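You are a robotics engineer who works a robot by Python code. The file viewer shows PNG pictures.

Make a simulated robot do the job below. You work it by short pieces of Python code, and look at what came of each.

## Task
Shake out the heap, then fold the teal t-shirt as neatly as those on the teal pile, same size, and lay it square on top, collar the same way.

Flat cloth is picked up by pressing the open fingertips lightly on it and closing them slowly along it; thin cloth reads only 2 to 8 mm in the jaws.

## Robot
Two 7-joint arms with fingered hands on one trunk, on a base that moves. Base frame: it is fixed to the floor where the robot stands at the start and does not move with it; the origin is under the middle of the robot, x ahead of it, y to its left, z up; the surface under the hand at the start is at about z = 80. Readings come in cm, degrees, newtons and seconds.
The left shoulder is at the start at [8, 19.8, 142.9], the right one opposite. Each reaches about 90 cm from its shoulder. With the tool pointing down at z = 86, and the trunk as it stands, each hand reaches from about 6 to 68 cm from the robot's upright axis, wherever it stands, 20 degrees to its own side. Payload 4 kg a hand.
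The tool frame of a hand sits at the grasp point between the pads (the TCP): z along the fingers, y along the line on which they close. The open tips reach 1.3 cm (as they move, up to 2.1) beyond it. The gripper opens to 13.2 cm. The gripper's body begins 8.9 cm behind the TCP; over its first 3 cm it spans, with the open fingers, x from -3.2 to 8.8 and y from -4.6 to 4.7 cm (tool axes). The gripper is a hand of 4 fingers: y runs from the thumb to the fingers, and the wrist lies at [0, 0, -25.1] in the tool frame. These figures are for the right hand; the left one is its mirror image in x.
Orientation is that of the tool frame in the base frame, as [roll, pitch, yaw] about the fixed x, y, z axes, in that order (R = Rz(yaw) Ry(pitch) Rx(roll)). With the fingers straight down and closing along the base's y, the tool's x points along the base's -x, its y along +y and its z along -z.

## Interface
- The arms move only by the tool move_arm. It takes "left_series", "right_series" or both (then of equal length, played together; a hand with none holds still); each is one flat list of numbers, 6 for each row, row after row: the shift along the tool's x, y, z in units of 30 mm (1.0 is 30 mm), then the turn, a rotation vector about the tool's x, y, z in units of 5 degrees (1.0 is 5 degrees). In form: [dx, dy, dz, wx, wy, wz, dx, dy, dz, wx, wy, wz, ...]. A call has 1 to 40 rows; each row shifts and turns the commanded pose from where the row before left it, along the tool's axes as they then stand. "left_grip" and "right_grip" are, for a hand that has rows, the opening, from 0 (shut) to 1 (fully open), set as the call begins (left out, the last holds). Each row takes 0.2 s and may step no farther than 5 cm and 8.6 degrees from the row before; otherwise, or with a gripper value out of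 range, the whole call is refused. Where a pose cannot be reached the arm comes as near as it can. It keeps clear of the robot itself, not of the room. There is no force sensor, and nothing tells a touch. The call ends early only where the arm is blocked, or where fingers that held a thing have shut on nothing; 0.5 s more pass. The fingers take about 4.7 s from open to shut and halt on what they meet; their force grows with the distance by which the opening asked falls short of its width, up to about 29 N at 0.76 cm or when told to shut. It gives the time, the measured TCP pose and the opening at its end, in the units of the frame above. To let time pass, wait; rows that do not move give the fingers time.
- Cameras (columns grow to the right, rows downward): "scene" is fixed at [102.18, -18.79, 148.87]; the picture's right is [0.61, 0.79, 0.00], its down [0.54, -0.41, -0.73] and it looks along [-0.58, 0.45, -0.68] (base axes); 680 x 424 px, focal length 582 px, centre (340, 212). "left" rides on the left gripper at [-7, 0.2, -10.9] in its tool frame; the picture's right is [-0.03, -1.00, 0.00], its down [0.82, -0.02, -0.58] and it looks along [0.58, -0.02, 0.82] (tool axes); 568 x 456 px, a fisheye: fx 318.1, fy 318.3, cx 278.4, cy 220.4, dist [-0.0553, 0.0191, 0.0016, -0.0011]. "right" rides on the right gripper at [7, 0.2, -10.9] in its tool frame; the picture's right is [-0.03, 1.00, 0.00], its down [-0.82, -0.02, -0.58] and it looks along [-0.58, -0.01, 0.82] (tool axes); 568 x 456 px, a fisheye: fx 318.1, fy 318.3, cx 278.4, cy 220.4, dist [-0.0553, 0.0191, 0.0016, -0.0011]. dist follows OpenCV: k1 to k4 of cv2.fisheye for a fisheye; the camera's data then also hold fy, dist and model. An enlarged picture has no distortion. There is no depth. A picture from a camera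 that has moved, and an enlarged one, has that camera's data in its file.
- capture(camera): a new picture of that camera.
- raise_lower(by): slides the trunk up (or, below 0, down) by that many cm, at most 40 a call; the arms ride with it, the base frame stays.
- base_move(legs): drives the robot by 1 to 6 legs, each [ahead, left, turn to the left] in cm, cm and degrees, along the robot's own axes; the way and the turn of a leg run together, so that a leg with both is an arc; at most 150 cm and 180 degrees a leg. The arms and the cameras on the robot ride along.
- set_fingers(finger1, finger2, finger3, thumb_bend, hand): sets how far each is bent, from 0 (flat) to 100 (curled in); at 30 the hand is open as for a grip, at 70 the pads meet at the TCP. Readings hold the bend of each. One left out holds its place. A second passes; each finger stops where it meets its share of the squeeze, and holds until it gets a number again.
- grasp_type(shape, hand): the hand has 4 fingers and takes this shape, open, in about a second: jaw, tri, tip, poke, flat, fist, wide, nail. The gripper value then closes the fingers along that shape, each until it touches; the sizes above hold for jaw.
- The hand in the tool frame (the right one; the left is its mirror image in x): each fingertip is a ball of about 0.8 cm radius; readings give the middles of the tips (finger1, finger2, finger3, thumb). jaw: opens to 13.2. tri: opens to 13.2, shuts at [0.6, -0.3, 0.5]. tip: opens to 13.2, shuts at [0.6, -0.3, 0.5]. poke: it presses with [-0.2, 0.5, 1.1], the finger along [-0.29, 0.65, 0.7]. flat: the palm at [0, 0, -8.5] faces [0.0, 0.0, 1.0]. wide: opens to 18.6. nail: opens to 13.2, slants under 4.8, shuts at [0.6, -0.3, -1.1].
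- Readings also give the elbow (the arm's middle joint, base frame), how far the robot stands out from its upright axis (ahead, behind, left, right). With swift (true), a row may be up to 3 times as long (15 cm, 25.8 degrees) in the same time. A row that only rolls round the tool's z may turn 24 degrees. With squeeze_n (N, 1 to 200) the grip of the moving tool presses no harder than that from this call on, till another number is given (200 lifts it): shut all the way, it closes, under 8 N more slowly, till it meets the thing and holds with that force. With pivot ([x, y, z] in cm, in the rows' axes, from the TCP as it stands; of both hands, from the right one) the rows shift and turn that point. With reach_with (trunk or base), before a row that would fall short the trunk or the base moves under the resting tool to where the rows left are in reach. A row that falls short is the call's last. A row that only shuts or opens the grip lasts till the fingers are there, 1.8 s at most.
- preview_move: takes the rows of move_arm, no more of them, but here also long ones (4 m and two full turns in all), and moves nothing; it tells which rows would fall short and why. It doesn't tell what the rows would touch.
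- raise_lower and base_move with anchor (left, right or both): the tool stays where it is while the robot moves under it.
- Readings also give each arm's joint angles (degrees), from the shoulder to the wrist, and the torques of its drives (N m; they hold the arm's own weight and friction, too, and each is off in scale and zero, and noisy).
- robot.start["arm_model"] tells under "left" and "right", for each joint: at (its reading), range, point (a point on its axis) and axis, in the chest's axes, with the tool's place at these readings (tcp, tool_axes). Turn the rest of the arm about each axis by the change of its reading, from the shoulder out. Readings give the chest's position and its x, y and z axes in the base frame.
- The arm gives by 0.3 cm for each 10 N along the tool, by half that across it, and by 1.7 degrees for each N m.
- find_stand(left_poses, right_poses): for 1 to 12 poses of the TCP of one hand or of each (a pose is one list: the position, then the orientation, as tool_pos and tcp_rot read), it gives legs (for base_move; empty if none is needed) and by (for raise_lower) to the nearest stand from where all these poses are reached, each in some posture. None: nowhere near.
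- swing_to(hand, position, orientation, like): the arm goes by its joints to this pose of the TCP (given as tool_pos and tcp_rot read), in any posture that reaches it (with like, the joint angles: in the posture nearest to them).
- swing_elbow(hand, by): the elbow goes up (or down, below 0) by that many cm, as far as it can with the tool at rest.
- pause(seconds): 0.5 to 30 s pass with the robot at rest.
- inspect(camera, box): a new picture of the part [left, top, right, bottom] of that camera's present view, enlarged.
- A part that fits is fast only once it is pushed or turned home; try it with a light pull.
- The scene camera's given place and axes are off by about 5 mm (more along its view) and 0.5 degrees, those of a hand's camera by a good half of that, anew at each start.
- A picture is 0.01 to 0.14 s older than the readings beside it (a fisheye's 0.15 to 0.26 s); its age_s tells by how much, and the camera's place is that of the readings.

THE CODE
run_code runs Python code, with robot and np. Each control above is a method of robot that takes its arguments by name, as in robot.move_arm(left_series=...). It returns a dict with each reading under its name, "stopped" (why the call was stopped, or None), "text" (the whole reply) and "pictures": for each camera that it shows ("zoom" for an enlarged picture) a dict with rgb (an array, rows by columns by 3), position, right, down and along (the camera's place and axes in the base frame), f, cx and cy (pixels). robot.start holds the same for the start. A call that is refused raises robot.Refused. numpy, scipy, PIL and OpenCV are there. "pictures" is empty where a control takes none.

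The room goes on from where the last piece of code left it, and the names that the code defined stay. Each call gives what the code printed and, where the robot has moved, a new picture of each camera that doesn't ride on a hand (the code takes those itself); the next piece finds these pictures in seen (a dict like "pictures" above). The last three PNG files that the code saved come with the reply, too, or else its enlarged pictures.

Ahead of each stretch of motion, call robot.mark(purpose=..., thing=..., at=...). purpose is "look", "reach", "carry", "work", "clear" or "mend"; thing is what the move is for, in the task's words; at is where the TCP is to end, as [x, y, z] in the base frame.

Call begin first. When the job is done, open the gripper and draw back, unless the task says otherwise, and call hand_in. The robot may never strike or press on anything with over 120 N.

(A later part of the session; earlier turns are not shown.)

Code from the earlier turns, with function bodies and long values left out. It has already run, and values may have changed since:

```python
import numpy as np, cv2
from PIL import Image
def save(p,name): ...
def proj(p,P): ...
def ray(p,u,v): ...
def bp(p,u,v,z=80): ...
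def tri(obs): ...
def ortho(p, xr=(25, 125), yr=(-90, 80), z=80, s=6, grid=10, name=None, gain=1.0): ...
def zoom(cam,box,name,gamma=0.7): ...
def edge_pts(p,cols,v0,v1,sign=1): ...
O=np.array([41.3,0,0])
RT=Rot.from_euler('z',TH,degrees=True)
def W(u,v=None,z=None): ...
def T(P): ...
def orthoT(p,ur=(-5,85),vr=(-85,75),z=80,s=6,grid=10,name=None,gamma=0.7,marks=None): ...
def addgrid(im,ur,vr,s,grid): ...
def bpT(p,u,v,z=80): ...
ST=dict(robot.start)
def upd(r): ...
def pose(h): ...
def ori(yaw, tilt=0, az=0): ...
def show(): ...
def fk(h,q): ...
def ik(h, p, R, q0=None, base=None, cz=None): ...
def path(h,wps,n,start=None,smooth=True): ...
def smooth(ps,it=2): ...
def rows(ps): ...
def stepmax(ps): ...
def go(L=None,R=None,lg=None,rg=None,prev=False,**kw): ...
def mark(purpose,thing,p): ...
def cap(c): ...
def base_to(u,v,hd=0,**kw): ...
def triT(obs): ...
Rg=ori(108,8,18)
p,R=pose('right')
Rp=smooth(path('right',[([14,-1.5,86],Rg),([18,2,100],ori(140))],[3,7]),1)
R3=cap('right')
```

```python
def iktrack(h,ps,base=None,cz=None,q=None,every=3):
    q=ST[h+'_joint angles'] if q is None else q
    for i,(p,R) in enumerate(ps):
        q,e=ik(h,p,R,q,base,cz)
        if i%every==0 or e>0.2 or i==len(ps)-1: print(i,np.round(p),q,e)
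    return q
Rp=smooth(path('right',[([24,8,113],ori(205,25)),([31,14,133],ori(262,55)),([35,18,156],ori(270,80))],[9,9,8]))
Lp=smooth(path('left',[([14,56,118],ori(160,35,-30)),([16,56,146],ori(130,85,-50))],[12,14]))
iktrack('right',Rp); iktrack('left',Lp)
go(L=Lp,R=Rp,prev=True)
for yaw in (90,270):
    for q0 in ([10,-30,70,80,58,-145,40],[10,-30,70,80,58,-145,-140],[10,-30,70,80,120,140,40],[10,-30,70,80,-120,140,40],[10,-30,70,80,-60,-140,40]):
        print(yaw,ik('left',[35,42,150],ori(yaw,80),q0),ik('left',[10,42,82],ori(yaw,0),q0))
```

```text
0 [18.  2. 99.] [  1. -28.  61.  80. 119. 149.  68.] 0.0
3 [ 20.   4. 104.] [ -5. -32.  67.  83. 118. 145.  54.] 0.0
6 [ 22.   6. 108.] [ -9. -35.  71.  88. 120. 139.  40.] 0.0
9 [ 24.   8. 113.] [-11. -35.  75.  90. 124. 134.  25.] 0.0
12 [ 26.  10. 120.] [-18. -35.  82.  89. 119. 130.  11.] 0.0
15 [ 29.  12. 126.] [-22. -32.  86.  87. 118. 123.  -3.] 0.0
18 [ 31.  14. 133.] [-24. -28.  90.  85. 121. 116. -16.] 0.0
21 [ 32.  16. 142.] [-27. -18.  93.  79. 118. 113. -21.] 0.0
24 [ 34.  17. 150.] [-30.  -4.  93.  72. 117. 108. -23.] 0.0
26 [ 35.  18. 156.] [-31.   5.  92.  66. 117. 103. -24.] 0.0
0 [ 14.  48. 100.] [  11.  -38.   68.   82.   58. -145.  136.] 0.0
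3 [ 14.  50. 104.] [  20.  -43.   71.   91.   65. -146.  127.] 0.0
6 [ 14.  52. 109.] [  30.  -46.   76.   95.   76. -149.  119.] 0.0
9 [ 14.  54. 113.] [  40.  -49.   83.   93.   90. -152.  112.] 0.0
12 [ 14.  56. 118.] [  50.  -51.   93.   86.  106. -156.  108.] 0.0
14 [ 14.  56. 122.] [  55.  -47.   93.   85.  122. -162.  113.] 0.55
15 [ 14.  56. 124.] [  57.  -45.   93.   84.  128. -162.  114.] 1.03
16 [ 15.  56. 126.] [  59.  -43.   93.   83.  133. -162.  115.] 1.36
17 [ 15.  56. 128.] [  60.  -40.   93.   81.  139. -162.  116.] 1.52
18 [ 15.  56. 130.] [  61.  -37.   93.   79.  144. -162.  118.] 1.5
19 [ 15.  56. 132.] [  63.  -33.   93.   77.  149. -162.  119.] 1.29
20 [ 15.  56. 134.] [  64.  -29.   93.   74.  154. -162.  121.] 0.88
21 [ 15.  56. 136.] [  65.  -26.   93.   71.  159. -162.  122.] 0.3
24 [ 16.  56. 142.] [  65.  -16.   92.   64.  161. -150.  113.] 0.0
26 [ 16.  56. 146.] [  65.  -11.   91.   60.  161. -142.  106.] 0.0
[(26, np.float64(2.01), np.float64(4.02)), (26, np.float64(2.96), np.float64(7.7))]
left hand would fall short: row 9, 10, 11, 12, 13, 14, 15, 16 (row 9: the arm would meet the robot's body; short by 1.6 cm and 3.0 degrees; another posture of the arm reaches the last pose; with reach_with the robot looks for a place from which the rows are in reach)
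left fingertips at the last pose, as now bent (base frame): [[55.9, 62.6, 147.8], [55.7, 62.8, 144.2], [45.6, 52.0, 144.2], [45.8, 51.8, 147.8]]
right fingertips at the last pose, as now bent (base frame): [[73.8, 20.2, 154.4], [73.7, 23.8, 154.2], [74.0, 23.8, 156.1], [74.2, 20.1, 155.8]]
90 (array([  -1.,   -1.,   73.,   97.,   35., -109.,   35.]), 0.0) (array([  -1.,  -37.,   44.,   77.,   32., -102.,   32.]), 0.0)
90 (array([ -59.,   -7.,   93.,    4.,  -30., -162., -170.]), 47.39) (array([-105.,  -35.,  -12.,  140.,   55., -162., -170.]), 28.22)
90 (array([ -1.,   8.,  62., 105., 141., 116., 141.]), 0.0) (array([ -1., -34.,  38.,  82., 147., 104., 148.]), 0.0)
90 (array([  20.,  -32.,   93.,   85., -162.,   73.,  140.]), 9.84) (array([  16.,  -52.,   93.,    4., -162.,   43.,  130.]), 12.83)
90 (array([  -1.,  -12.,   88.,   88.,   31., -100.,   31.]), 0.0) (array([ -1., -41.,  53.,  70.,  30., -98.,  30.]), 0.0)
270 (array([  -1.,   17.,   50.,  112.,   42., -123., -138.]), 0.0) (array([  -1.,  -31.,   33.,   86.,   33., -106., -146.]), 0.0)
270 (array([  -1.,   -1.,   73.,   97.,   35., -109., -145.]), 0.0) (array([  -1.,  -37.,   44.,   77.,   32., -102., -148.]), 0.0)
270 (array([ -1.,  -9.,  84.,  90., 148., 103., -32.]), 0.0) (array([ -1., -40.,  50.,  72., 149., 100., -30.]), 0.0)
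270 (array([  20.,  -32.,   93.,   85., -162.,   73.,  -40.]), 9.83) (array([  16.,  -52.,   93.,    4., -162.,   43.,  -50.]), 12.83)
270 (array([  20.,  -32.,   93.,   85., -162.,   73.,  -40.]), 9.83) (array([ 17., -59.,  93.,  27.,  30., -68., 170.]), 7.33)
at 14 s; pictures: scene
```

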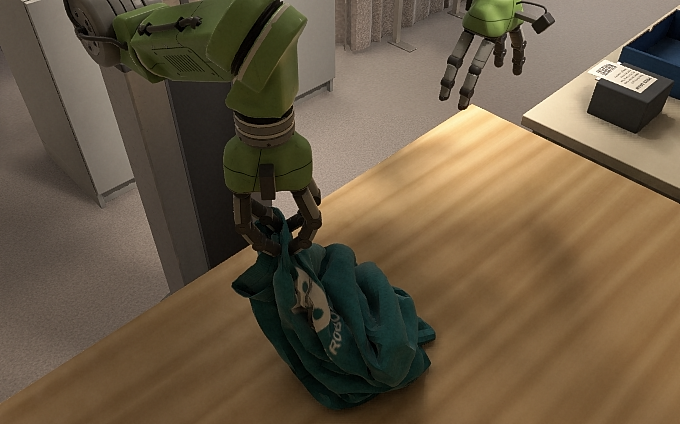

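```python
Lp=smooth(path('left',[([32,56,114],ori(170,40,-15)),([34,56,143],ori(135,85,-45))],[12,14]))
iktrack('left',Lp)
r=go(L=Lp,R=Rp,prev=True)
```

```text
0 [ 14.  48. 100.] [  11.  -38.   68.   82.   58. -145.  136.] 0.0
3 [ 19.  50. 103.] [  16.  -33.   66.   85.   59. -140.  127.] 0.0
6 [ 23.  52. 107.] [  21.  -28.   64.   86.   61. -134.  118.] 0.0
9 [ 28.  54. 110.] [  25.  -21.   61.   86.   64. -127.  110.] 0.0
12 [ 32.  56. 114.] [  29.  -14.   58.   84.   68. -120.  102.] 0.0
15 [ 32.  56. 120.] [  35.  -11.   61.   82.   81. -120.   98.] 0.0
18 [ 33.  56. 126.] [  39.   -7.   63.   78.   95. -120.   95.] 0.0
21 [ 33.  56. 133.] [  42.   -0.   63.   73.  107. -119.   92.] 0.0
24 [ 34.  56. 139.] [  44.    8.   61.   67.  118. -116.   87.] 0.0
26 [ 34.  56. 143.] [  44.   14.   59.   63.  124. -114.   84.] 0.0
[(26, np.float64(2.08), np.float64(3.94)), (26, np.float64(2.96), np.float64(7.7))]
every row is in reach
left fingertips at the last pose, as now bent (base frame): [[73.2, 65.2, 144.8], [73.0, 65.4, 141.2], [63.9, 53.7, 141.2], [64.1, 53.6, 144.8]]
right fingertips at the last pose, as now bent (base frame): [[73.8, 20.2, 154.4], [73.7, 23.8, 154.2], [74.0, 23.8, 156.1], [74.2, 20.1, 155.8]]
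at 14 s; pictures: scene
```

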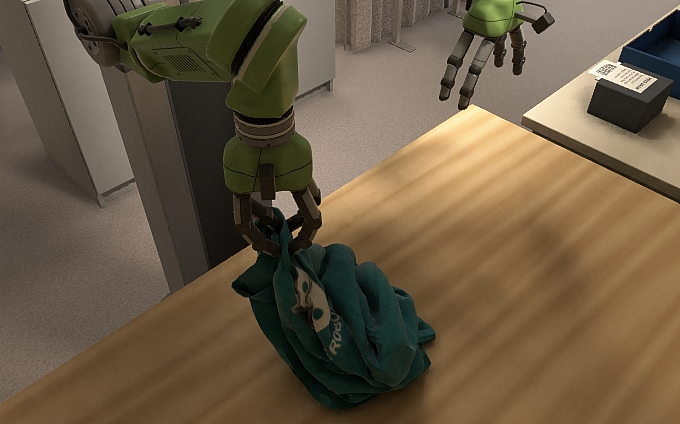

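```python
Rp=smooth(path('right',[([25,8,113],ori(205,25)),([34,14,133],ori(262,55)),([40,18,156],ori(270,80))],[9,9,8]))
Lp=smooth(path('left',[([32,56,114],ori(165,40,-20)),([28,53,143],ori(122,85,-58))],[12,14]))
r=go(L=Lp,R=Rp,prev=True)
if 'every row' in r['text']:
    r=go(L=Lp,R=Rp); show()
    L1=cap('left'); save(L1,'a.png'); R4=cap('right'); save(R4,'b.png')
```

```text
[(26, np.float64(2.1), np.float64(4.28)), (26, np.float64(3.01), np.float64(7.7))]
every row is in reach
left fingertips at the last pose, as now bent (base frame): [[68.8, 60.2, 144.8], [68.6, 60.5, 141.2], [57.1, 51.2, 141.2], [57.3, 50.9, 144.8]]
right fingertips at the last pose, as now bent (base frame): [[78.8, 20.8, 154.4], [78.7, 24.4, 154.2], [79.0, 24.4, 156.1], [79.2, 20.7, 155.8]]
left [ 28.   53.2 143. ] x [-0.05  0.07 -1.  ] z [ 0.53 -0.85 -0.08] open 13.2 q [46.8, 9.0, 66.9, 59.4, 144.9, -130.8, 93.1] elb [ -2.  57. 126.]
right [ 39.9  18.  156.1] x [-0.   -1.   -0.01] z [ 0.98  0.   -0.18] open 0.04 q [-26.3, 17.3, 78.2, 67.5, 122.2, 102.0, -23.8] elb [  4.  12. 132.]
base [-23.4  22.4] 0.2 chest z 143.29 t 20.3
at 22 s; pictures: scene, a.png, b.png
```

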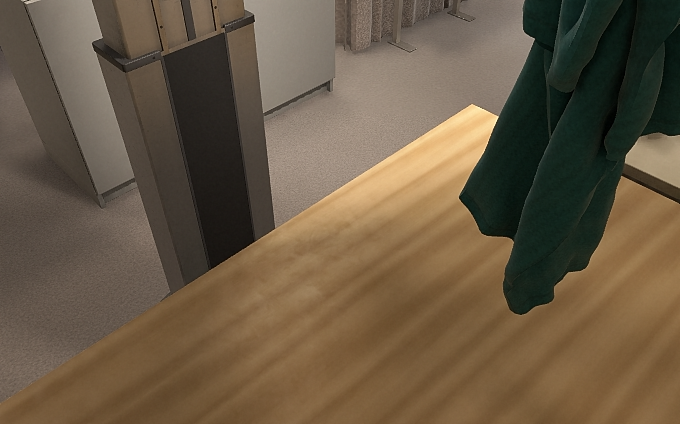

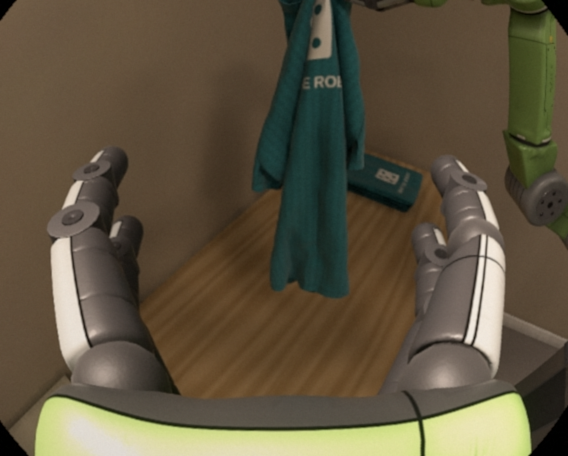

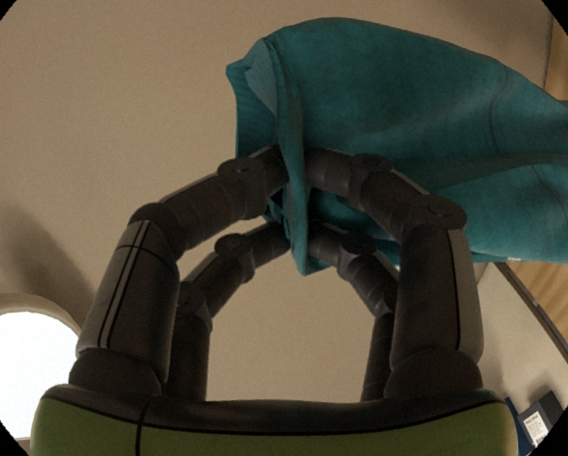

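```python
ZP1=zoom('left',[335,135,430,230],'a.png',0.6)
ZS1=zoom('left',[160,0,460,310],'b.png',0.6)
S1=seen['scene']
print(triT([(L1,272,288),(S1,520,312)]),triT([(L1,347,295),(S1,460,198)]),triT([(L1,347,295),(S1,487,236)]))
orthoT(ZP1,ur=(15,75),vr=(-90,-30),z=85,s=12,grid=5,name='o.png');
```

```text
(array([44.4, 21.8, 91.5]), [2.6, 2.6]) (array([ 29.6,  22.7, 100.9]), [0.18, 0.18]) (array([32.2, 21.6, 98.3]), [2.6, 2.6])
at 23 s; pictures: a.png, b.png, o.png
```

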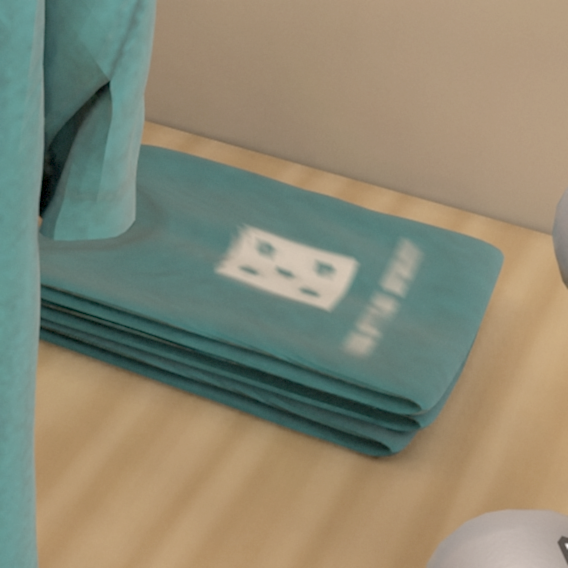

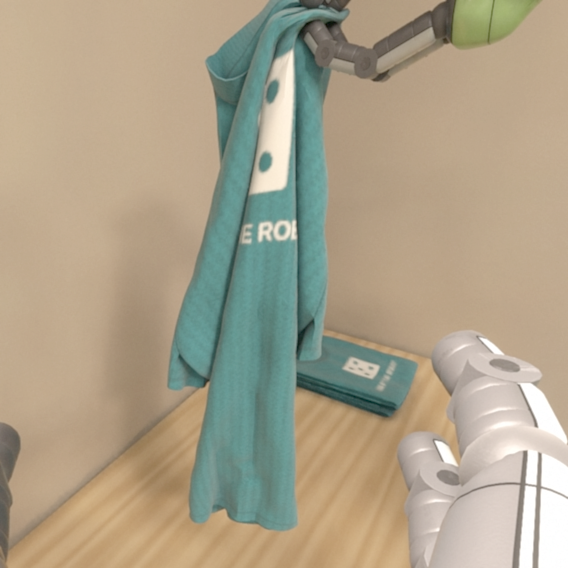

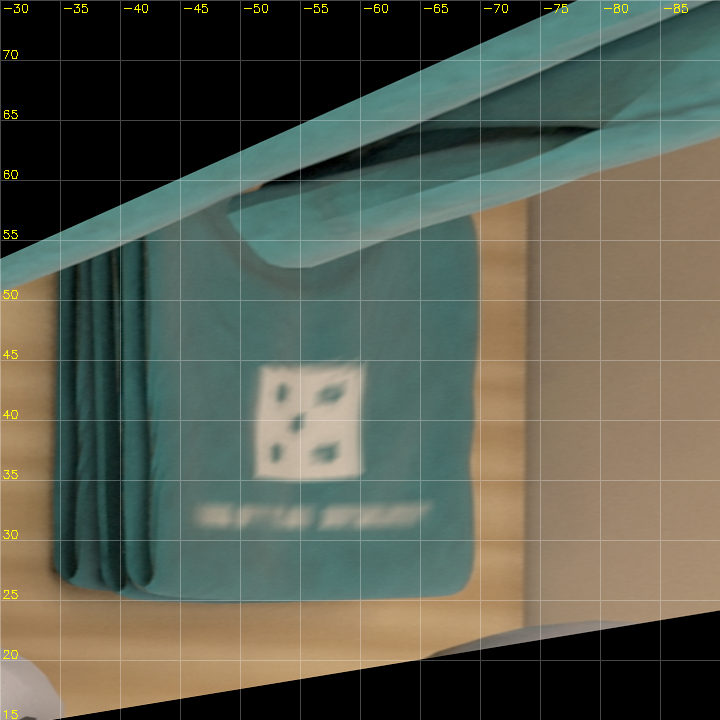

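```python
ZR1=zoom('right',[340,20,568,280],'a.png',0.6)
ZS2=zoom('left',[235,0,385,200],'b.png',0.6)
ZS3=zoom('scene',[440,0,680,330],'c.png',0.5)
```

```text
at 23 s; pictures: a.png, b.png, c.png
```

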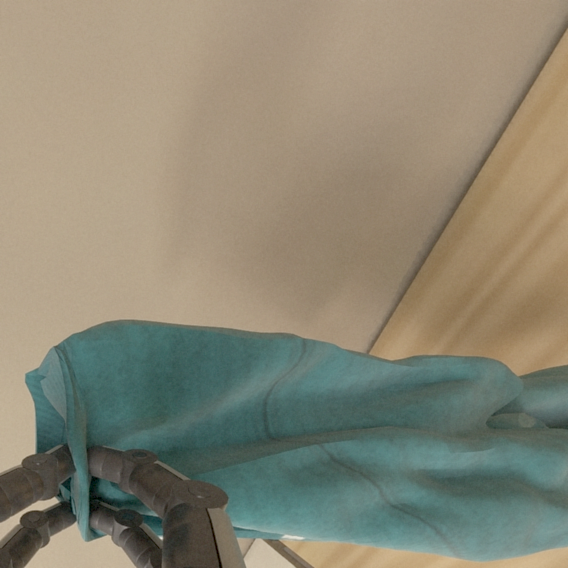

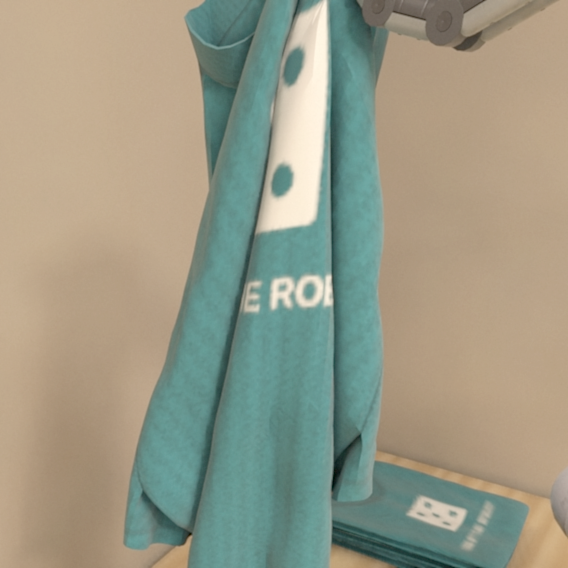

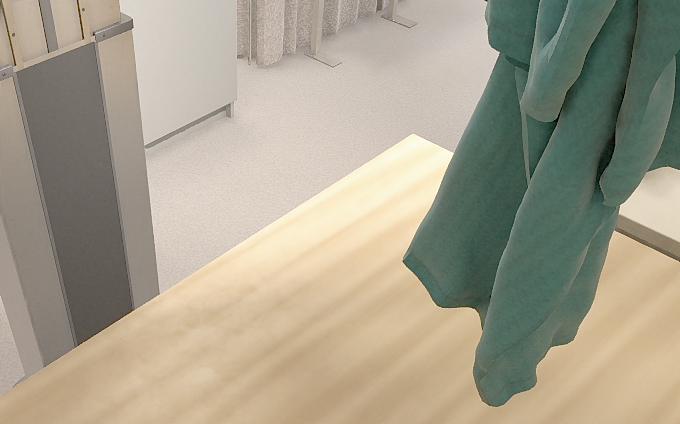

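```python
# far edge and wall
for uv in [(250,203),(200,247),(150,292)]: print(bpT(L1,*uv))
print(bpT(ZP1,150,122),bpT(ZP1,550,235))
p,R=pose('right')
sh=path('right',[(p+[0,0,7],R),(p+[0,0,-3],R),(None,None),(p+[0,0,7],R),(p+[0,0,-3],R),(None,None),(p+[0,0,7],R),(p+[0,0,-2],R),(None,None)],[1]*9)
print(stepmax(sh)); go(R=sh,prev=True)
lay=smooth(path('right',[([60,0,150],ori(285,85,15)),([58,1,143],ori(288,82,18)),([34,15,112],ori(297,55,27)),([12,27,88],ori(300,25,30)),([7,30,83.5],ori(300,15,30))],[8,2,11,9,4],start=sh[-1]))
iktrack('right',lay); r=go(R=[pose('right')]+lay[1:],prev=True)
```

```text
[ 79.8 -13.5  80. ]
[79.5 14.4 80. ]
[79.5 37.1 80. ]
[ 60.7 -84.1  80. ] [ 22.9 -83.8  80. ]
(9, np.float64(10.0), np.float64(0.0))
[(9, np.float64(10.0), np.float64(0.0))]
every row is in reach
right fingertips at the last pose, as now bent (base frame): [[78.9, 20.8, 152.4], [78.6, 24.4, 152.3], [78.9, 24.4, 154.1], [79.2, 20.6, 153.8]]
0 [ 40.  18. 154.] [-26.  14.  77.  70. 123. 100. -22.] 0.0
3 [ 47.  11. 153.] [ -9.  19.  67.  68. 151.  87. -24.] 0.0
6 [ 55.   4. 151.] [  1.  63. -12. 107. 162.  90. -30.] 2.31
7 [ 57.   2. 150.] [  2.  65. -12. 102. 162.  88. -30.] 4.53
8 [ 59.   1. 149.] [  2.  65. -12. 100. 162.  86. -30.] 6.24
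9 [ 59.   1. 146.] [  2.  62. -12. 101. 162.  87. -31.] 7.15
10 [ 58.   1. 143.] [  2.  59. -12. 104. 162.  89. -33.] 7.31
11 [ 56.   2. 140.] [  2.  54. -12. 108. 162.  92. -35.] 6.96
12 [ 54.   4. 137.] [  2.  50. -12. 112. 162.  95. -37.] 6.35
13 [ 51.   5. 135.] [  1.  46. -12. 116. 162.  98. -39.] 5.69
14 [ 49.   6. 132.] [  1.  42. -12. 120. 162. 100. -41.] 5.08
15 [ 47.   7. 129.] [ -0.  38. -12. 123. 162. 102. -42.] 4.51
16 [ 45.   9. 126.] [ -1.  33. -12. 126. 162. 102. -43.] 3.99
17 [ 43.  10. 123.] [ -2.  29. -12. 128. 162. 103. -44.] 3.53
18 [ 41.  11. 120.] [ -3.  24. -12. 130. 162. 102. -44.] 3.11
19 [ 38.  12. 118.] [ -5.  20. -12. 132. 162. 101. -44.] 2.75
20 [ 36.  14. 115.] [ -7.  15. -12. 133. 162.  99. -43.] 2.39
21 [ 34.  15. 112.] [ -9.  11. -12. 134. 162.  97. -42.] 1.93
22 [ 32.  16. 109.] [-11.   7. -12. 134. 162.  95. -41.] 1.28
23 [ 29.  18. 107.] [-14.   3. -12. 134. 162.  93. -39.] 0.52
24 [ 27.  19. 104.] [-17.  -0. -13. 134. 161.  91. -37.] 0.0
27 [19. 23. 96.] [-31.  -5. -16. 131. 152.  89. -24.] 0.0
30 [12. 27. 89.] [-45.  -4. -19. 122. 147.  90. -11.] 0.0
33 [ 8. 29. 85.] [-53.   0. -20. 115. 145.  94.  -5.] 0.0
34 [ 7. 30. 84.] [-55.   2. -20. 112. 145.  96.  -4.] 0.0
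[(34, np.float64(4.2), np.float64(3.35))]
right hand would fall short: row 6, 7, 8, 9 (row 6: joint 5 at its end (1 is at the shoulder); short by 3.0 cm and 2.0 degrees; another posture of the arm reaches the last pose; with reach_with the robot looks for a place from which the rows are in reach)
right fingertips at the last pose, as now bent (base frame): [[44.8, 28.1, 82.7], [42.6, 30.9, 82.5], [44.0, 32.0, 83.0], [46.0, 28.8, 83.0]]
at 23 s; pictures: scene
```

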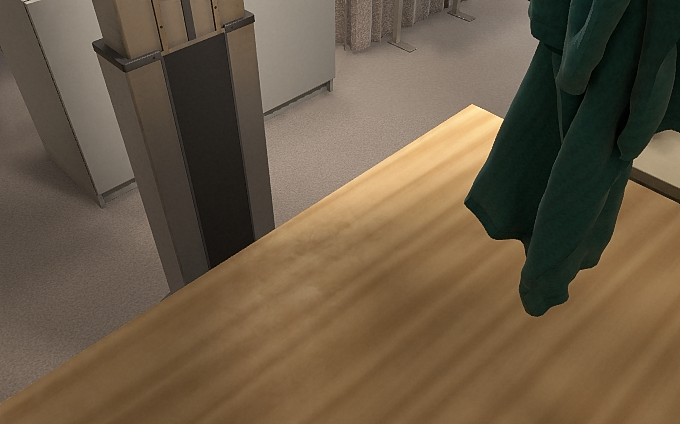

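```python
mark('work','shake out the teal t-shirt',[40,18,154])
r=go(R=sh,swift=True); show()
import time; time.sleep(2.0)
L2=cap('left'); S2=cap('scene'); save(L2,'a.png'); R5=cap('right'); save(R5,'b.png')
ZS4=zoom('left',[160,0,460,310],'c.png',0.6)
```

```text
left [ 27.9  53.  143. ] x [-0.05  0.07 -1.  ] z [ 0.53 -0.85 -0.08] open 13.2 q [46.8, 9.2, 67.0, 59.3, 145.0, -130.8, 93.3] elb [ -2.  57. 126.]
right [ 39.8  17.7 154.1] x [-0.   -1.   -0.01] z [ 0.98  0.   -0.17] open 0.04 q [-26.1, 13.1, 78.4, 69.7, 123.3, 100.0, -22.2] elb [  3.  12. 131.]
base [-23.4  22.4] 0.2 chest z 143.09 t 25.7
at 28 s; pictures: scene, a.png, b.png, c.png
```

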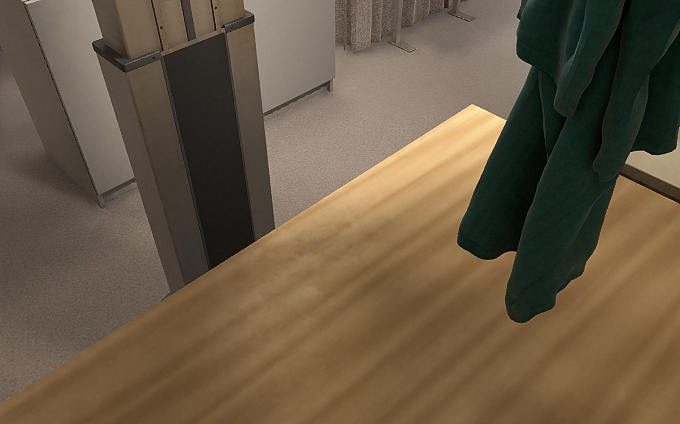

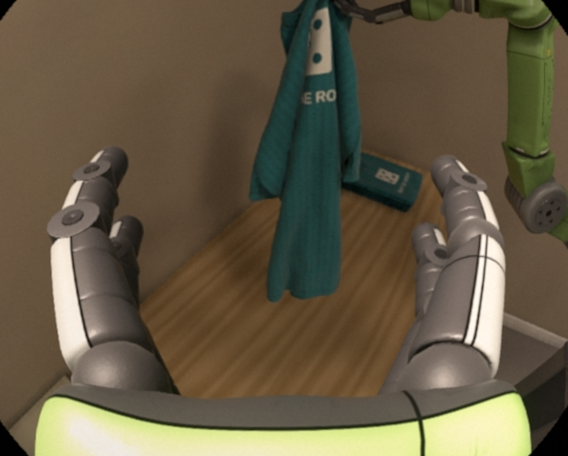

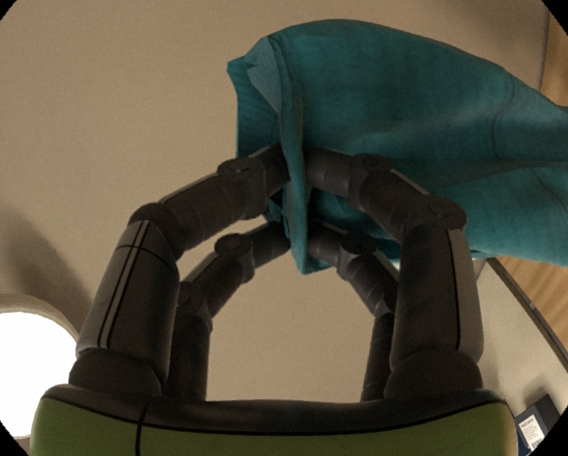

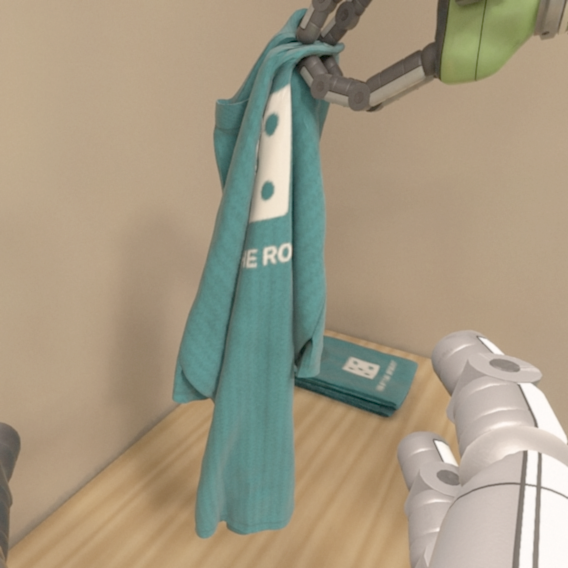

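```python
lay=smooth(path('right',[([55,14,149],ori(280,82,10)),([55,15,141],ori(281,78,11)),([33,26,112],ori(295,50,12)),([13,36,89],ori(302,22,10)),([8,39,83],ori(302,12,10))],[6,2,11,9,4]))
iktrack('right',lay,every=4); r=go(R=lay,prev=True)
if 'every row' in r['text']:
    mark('carry','teal t-shirt, laid out front down',[8,39,83])
    r=go(R=lay); show()
    L3=cap('left'); S3=cap('scene'); save(L3,'a.png'); R6=cap('right'); save(R6,'b.png')
    orthoT(S3,ur=(-5,70),vr=(-20,70),z=81,s=10,name='o.png',gamma=0.55)
```

```text
0 [ 40.  18. 154.] [-26.  14.  78.  69. 124.  99. -22.] 0.0
4 [ 50.  15. 151.] [-13.  22.  65.  63. 150.  81. -19.] 0.0
8 [ 54.  15. 142.] [-10.  20.  56.  61. 162.  70. -21.] 0.0
12 [ 47.  19. 130.] [-16.   1.  61.  72. 154.  78. -23.] 0.0
16 [ 39.  23. 120.] [-25. -14.  62.  79. 145.  83. -22.] 0.0
20 [ 31.  27. 109.] [-36. -23.  59.  81. 137.  87. -17.] 0.0
24 [22. 32. 99.] [-48. -25.  55.  75. 133.  92.  -9.] 0.0
28 [13. 36. 89.] [-58. -18.  48.  64. 135.  94.  -1.] 0.0
32 [ 8. 39. 83.] [-62.  -7.  39.  52. 143.  92.   5.] 0.0
[(32, np.float64(3.56), np.float64(3.22))]
every row is in reach
right fingertips at the last pose, as now bent (base frame): [[44.6, 37.2, 82.5], [42.3, 39.9, 82.0], [43.7, 41.0, 82.3], [45.8, 38.0, 82.7]]
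left [ 28.   53.1 143. ] x [-0.05  0.07 -1.  ] z [ 0.53 -0.85 -0.08] open 13.2 q [46.7, 9.0, 66.8, 59.3, 144.7, -130.7, 93.0] elb [ -2.  57. 126.]
right [ 8.  38.8 83. ] x [ 0.52 -0.85  0.08] z [ 0.21  0.03 -0.98] open 0.04 q [-62.6, -7.0, 36.6, 55.6, 142.1, 93.2, 4.1] elb [-11.  11. 114.]
base [-23.4  22.4] 0.2 chest z 143.31 t 34.8
at 35 s; pictures: scene, a.png, b.png, o.png
```

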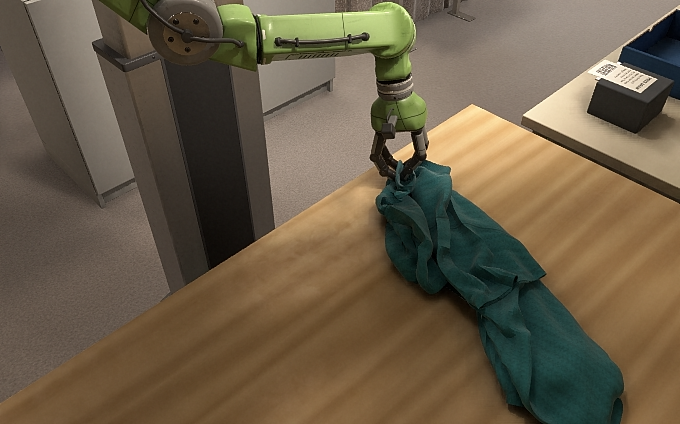

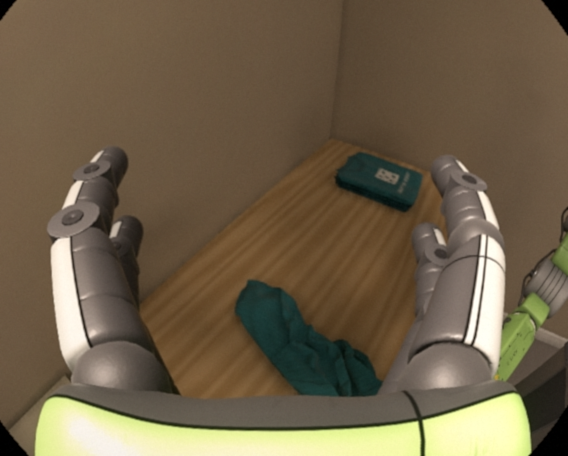

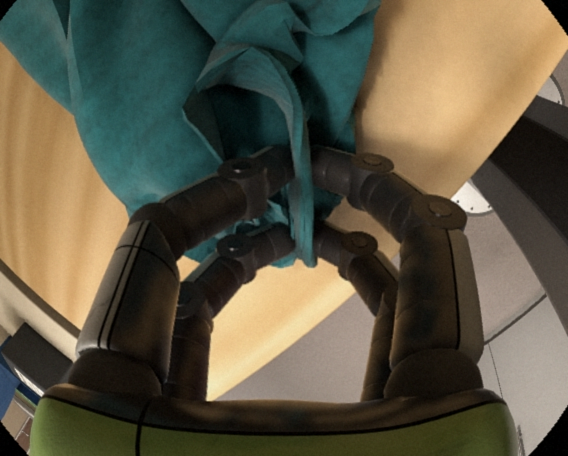

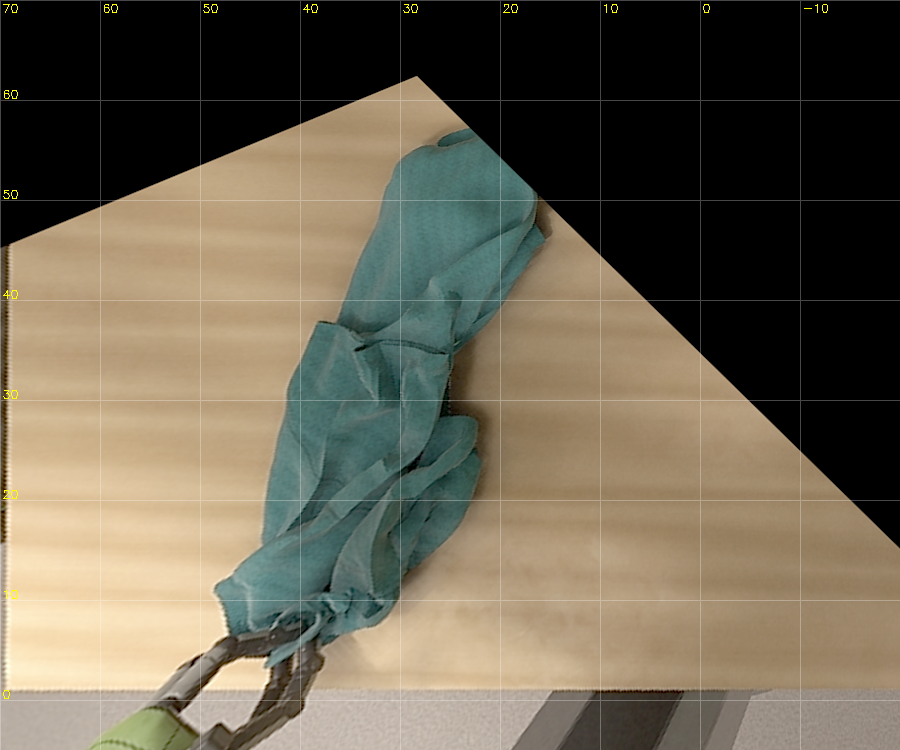

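```python
ZP2=zoom('left',[330,135,430,235],'a.png',0.6)
ZA=zoom('scene',[360,150,560,340],'b.png',0.5)
ZB=zoom('scene',[365,150,485,240],'c.png',0.5)
```

```text
at 35 s; pictures: a.png, b.png, c.png
```

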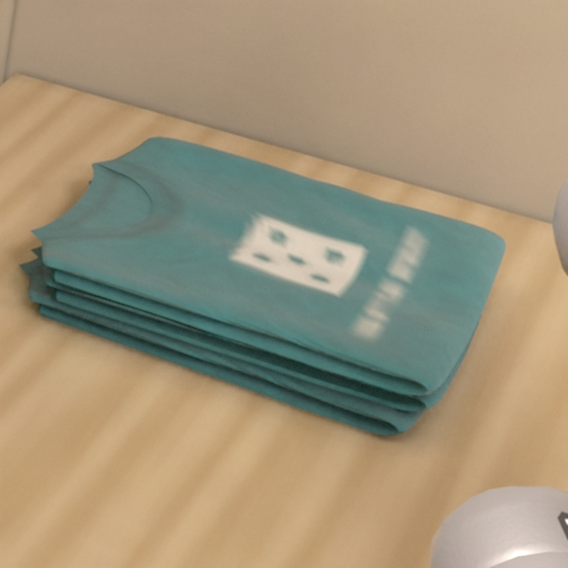

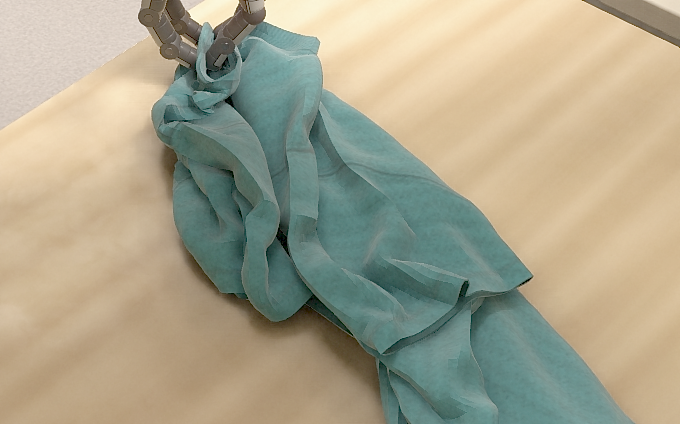

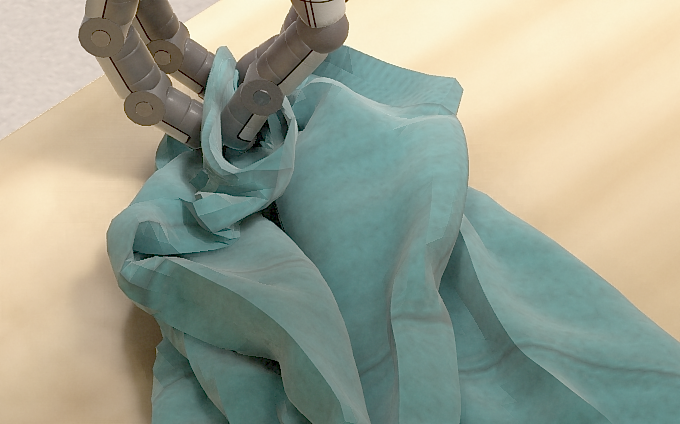

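```python
p,R=pose('right')
Rp=smooth(path('right',[(None,None),(p+[0,0,8],R),([19,24,102],ori(285))],[5,4,11]),1)
Lp=smooth(path('left',[([30,57,124],ori(70,45,-35)),([17,52,104],ori(-5,0))],[10,10]))
iktrack('left',Lp,every=4)
r=go(L=Lp,R=Rp,prev=True)
```

```text
0 [ 28.  53. 143.] [  46.   10.   66.   59.  145. -131.   93.] 0.0
4 [ 29.  55. 135.] [  45.   13.   63.   59.  145. -153.   80.] 0.0
8 [ 30.  56. 128.] [  41.   10.   55.   75.  132. -161.   59.] 0.0
12 [ 27.  56. 120.] [  37.   -5.   68.   69.  114. -162.   24.] 0.0
16 [ 22.  54. 112.] [  29.  -22.   86.   57.   94. -162.  -13.] 0.0
20 [ 17.  52. 104.] [  17.  -29.   70.   77.   72. -162.  -39.] 0.0
[(20, np.float64(2.44), np.float64(8.57)), (20, np.float64(2.0), np.float64(1.91))]
every row is in reach
left fingertips at the last pose, as now bent (base frame): [[50.3, 46.3, 103.5], [53.9, 46.4, 103.5], [53.4, 61.2, 103.6], [49.8, 61.1, 103.6]]
right fingertips at the last pose, as now bent (base frame): [[56.5, 23.9, 101.5], [55.0, 27.2, 101.3], [56.6, 27.9, 101.5], [57.9, 24.4, 101.5]]
at 35 s; pictures: scene
```

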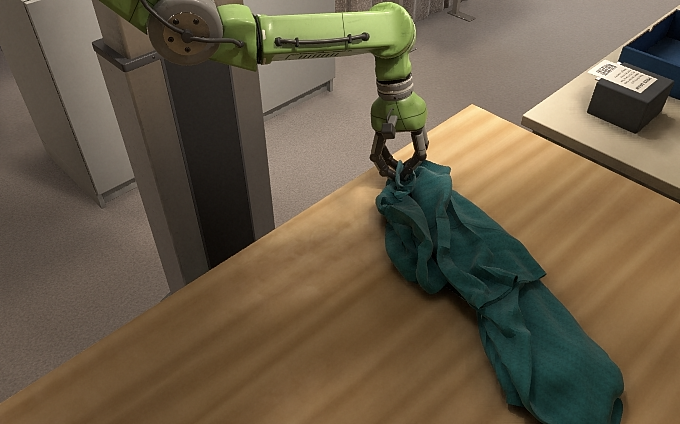

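```python
mark('reach','shoulders of the teal t-shirt',[19,24,102])
r=go(L=Lp,R=Rp,rg=0.5,lg=0.6); show()
L4=cap('left'); S4=cap('scene'); R7=cap('right'); save(L4,'a.png'); save(R7,'b.png')
def zoomat(cam,p,P,half,name,g=0.55):
    uv=proj(p,W(P)); return zoom(cam,[int(uv[0]-half),int(uv[1]-half),int(uv[0]+half),int(uv[1]+half)],name,g)
ZC=zoomat('right',R7,[19,33,83],125,'c.png')
```

```text
left [ 16.9  52.  104.1] x [ 1.   -0.09 -0.01] z [-0.01  0.   -1.  ] open 7.92 q [16.7, -34.3, 77.8, 72.0, 66.2, -155.4, -45.3] elb [-11.  44. 119.]
right [ 19.1  24.1 101.8] x [ 0.26 -0.97 -0.  ] z [-0. -0. -1.] open 6.51 q [-31.7, -18.6, 74.2, 53.0, 126.2, 139.8, -36.9] elb [ -7.   8. 121.]
base [-23.4  22.4] 0.2 chest z 143.01 t 40.5
at 41 s; pictures: scene, a.png, b.png, c.png
```

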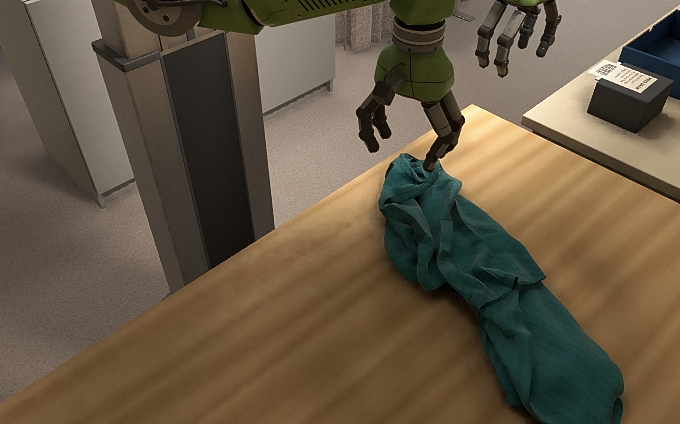

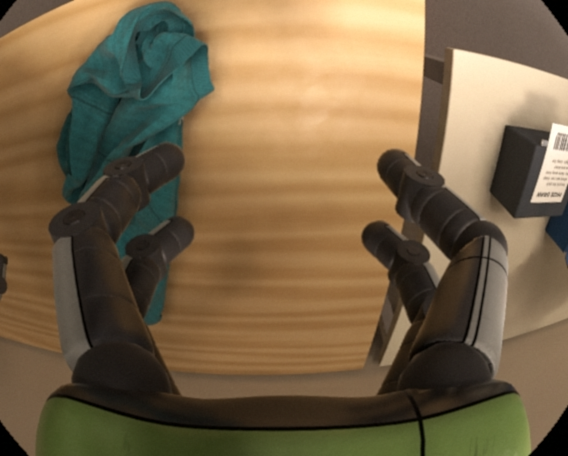

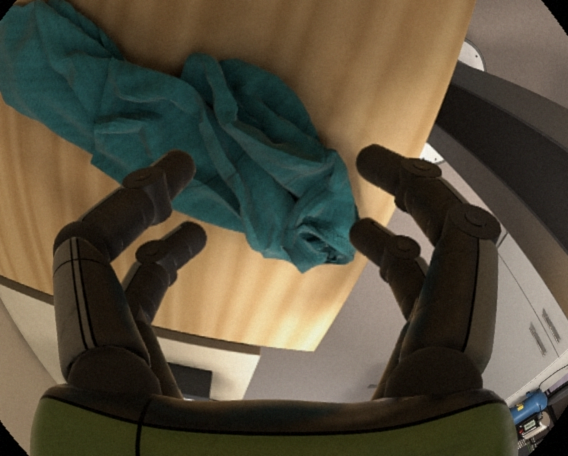

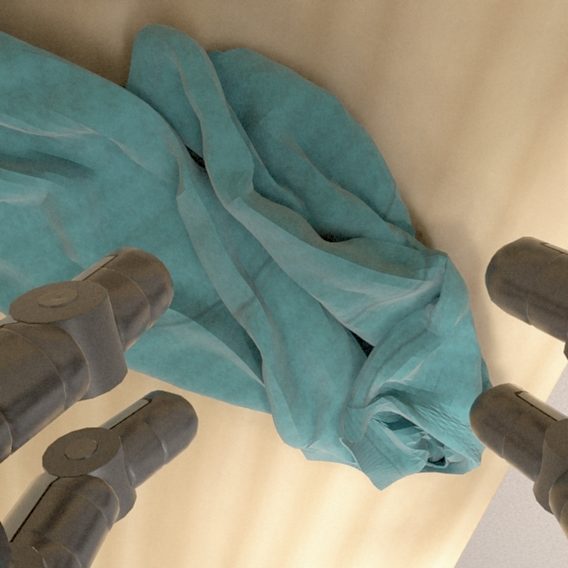

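```python
def enh(im):
    im=im.astype(np.float32); g=im[...,1]*0.5+im[...,2]*0.5
    m=cv2.GaussianBlur(g,(0,0),14); d=cv2.GaussianBlur(g,(0,0),1.0)/np.maximum(m,1)
    out=np.clip(128+(d-1)*420,0,255)
    o=np.clip(im*0.35+out[...,None]*0.75,0,255)
    return o.astype(np.uint8)
def mosaic(cam,p,ur,vr,z=81,s=20,tile=110,name=None,grid=5,gamma=0.6,en=False):
    us=np.arange(ur[1],ur[0],-1/s); vs=np.arange(vr[1],vr[0],-1/s)
    U,V=np.meshgrid(us,vs,indexing='ij')
    P=O+np.stack([U,V,np.full_like(U,z)],-1)@RT.as_matrix().T
    uv=proj(p,P).astype(np.float32); H,Wd=p['rgb'].shape[:2]
    im=cv2.remap(p['rgb'].astype(np.uint8),uv[...,0],uv[...,1],cv2.INTER_CUBIC)
    ok=(uv[...,0]>=0)&(uv[...,0]<Wd)&(uv[...,1]>=0)&(uv[...,1]<H)
    x0,x1=uv[ok][:,0].min(),uv[ok][:,0].max(); y0,y1=uv[ok][:,1].min(),uv[ok][:,1].max()
    tw=tile*(1.6 if cam=='scene' else 1)
    xs=np.linspace(x0,x1,int(np.ceil((x1-x0)/tw))+1); ys=np.linspace(y0,y1,int(np.ceil((y1-y0)/tile))+1)
    for a,b in zip(xs[:-1],xs[1:]):
        for c,d in zip(ys[:-1],ys[1:]):
            m=(uv[...,0]>=a)&(uv[...,0]<=b)&(uv[...,1]>=c)&(uv[...,1]<=d)
            if m.sum()<50: continue
            try: zz=robot.inspect(camera=cam,box=[int(max(a-4,0)),int(max(c-4,0)),int(min(b+5,Wd)),int(min(d+5,H))])['pictures']['zoom']
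            except robot.Refused as e: continue
            w=proj(zz,P).astype(np.float32); h_,w_=zz['rgb'].shape[:2]
            m&=(w[...,0]>=0)&(w[...,0]<w_-1)&(w[...,1]>=0)&(w[...,1]<h_-1)
            t=cv2.remap(cv2.GaussianBlur(zz['rgb'].astype(np.uint8),(0,0),0.6),w[...,0],w[...,1],cv2.INTER_LINEAR)
            im[m]=t[m]
    im=(255*(im/255.)**gamma).astype(np.uint8); raw=im
    if en: im=enh(im)
    if grid: im=addgrid(im,ur,vr,s,grid)
    if name: Image.fromarray(im).save(name)
    return raw
m1=mosaic('right',R7,(2,44),(15,52),z=82.5,s=22,name='a.png',en=True)
m2=mosaic('scene',S4,(2,44),(15,52),z=82.5,s=22,name='b.png',en=True,tile=80)
m3=mosaic('left',L4,(2,44),(15,52),z=82.5,s=22,name='c.png',en=True)
```

```text
at 41 s; pictures: a.png, b.png, c.png
```

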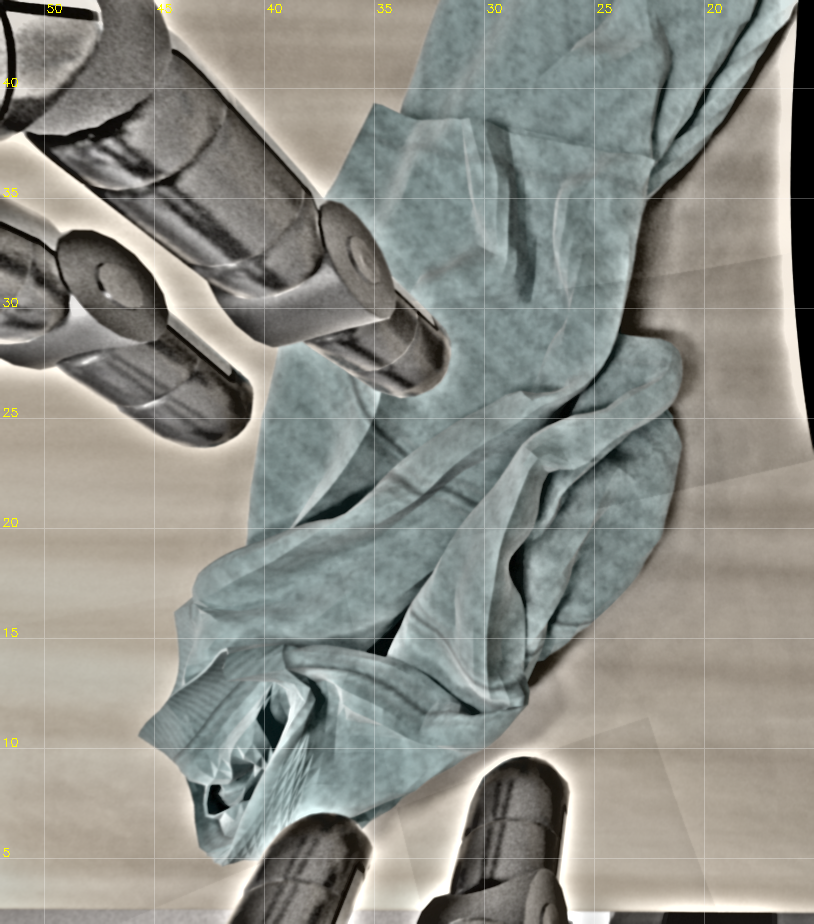

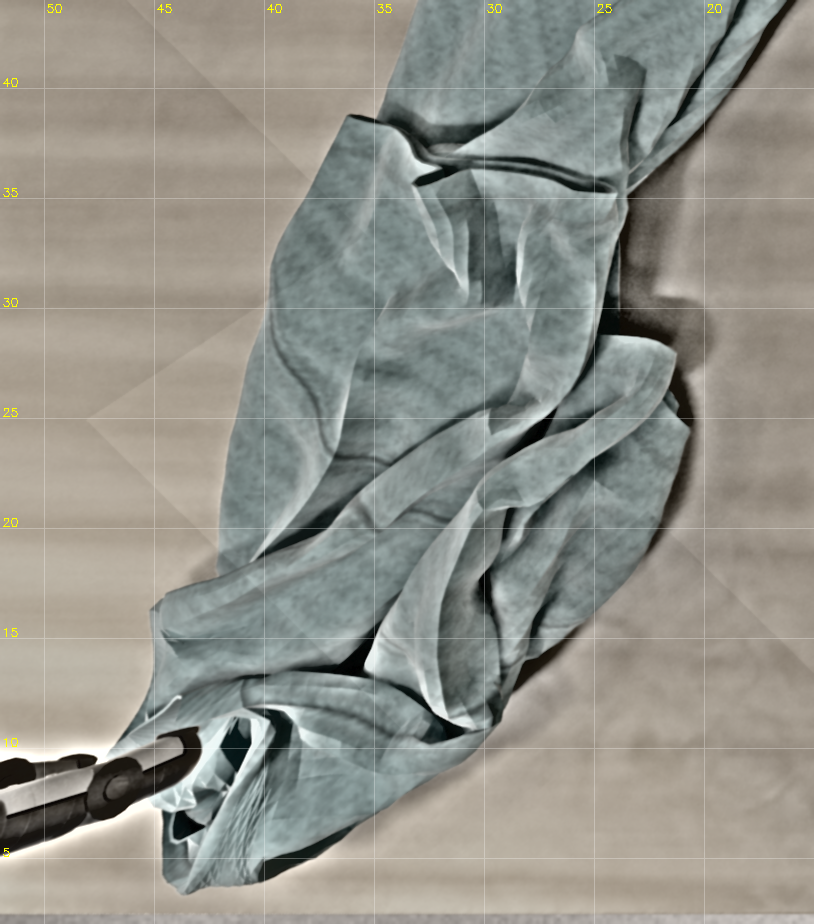

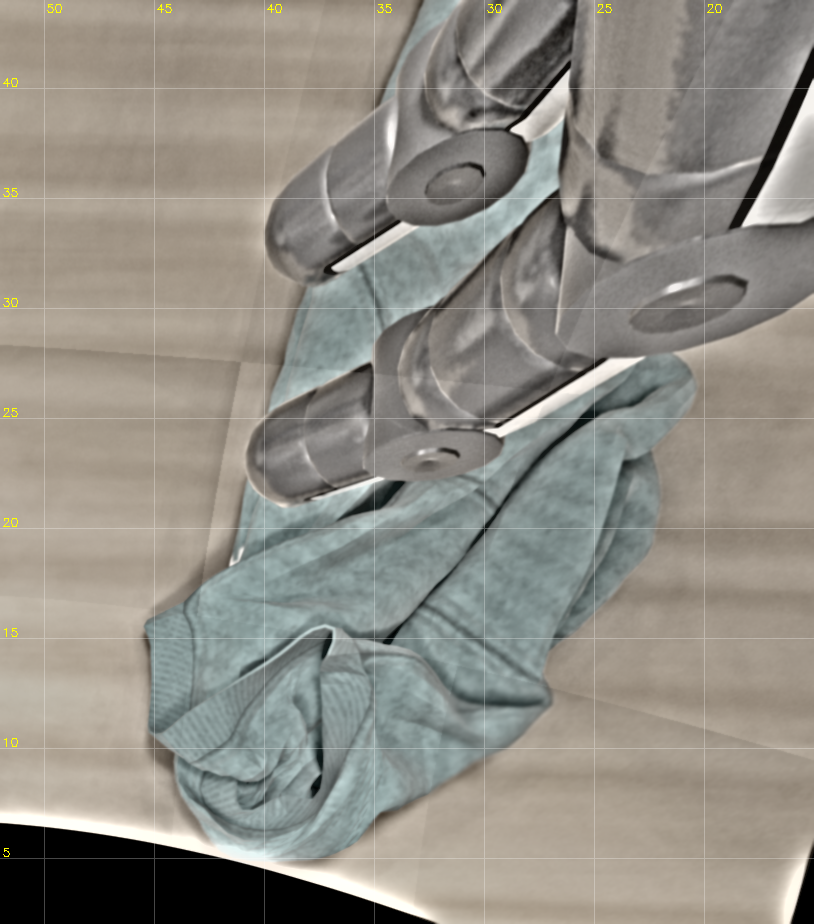

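```python
mark('reach','left shoulder of the teal t-shirt',[21.5,32.8,83])
Lp=smooth(path('left',[([19.5,43,100],ori(-30)),([21.3,33,91],ori(-58))],[5,6]))
Rp=smooth(path('right',[([14,13,101],ori(278)),([13,11,98],ori(275))],[6,5]))
r=go(L=Lp,R=Rp,prev=True)
if 'every row' in r['text']:
    r=go(L=Lp,R=Rp,lg=0.36); show()
    L5=cap('left'); R8=cap('right'); save(L5,'a.png')
    ZD=zoomat('left',L5,[21.5,32.8,84],85,'b.png')
    ZE=zoomat('right',R8,[17,31,84],70,'c.png')
```

```text
[(11, np.float64(2.26), np.float64(5.02)), (11, np.float64(2.04), np.float64(1.15))]
every row is in reach
left fingertips at the last pose, as now bent (base frame): [[53.7, 33.8, 90.5], [56.0, 31.0, 90.5], [63.3, 36.9, 90.5], [61.1, 39.8, 90.4]]
right fingertips at the last pose, as now bent (base frame): [[49.4, 9.9, 97.6], [48.5, 13.4, 97.6], [56.6, 15.1, 97.6], [57.2, 11.5, 97.6]]
left [21.3 33.  91. ] x [ 0.53 -0.85  0.  ] z [ 0.  0. -1.] open 4.77 q [-14.1, -16.4, 48.1, 67.7, 42.7, -123.3, -91.5] elb [ -9.  40. 115.]
right [13.  10.9 98.1] x [ 0.09 -1.    0.  ] z [ 0. -0. -1.] open 6.51 q [-16.4, -45.8, 74.2, 77.1, 130.5, 133.4, -38.1] elb [-16.   2. 119.]
base [-23.4  22.4] 0.2 chest z 143.29 t 44.0
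at 44 s; pictures: scene, a.png, b.png, c.png
```

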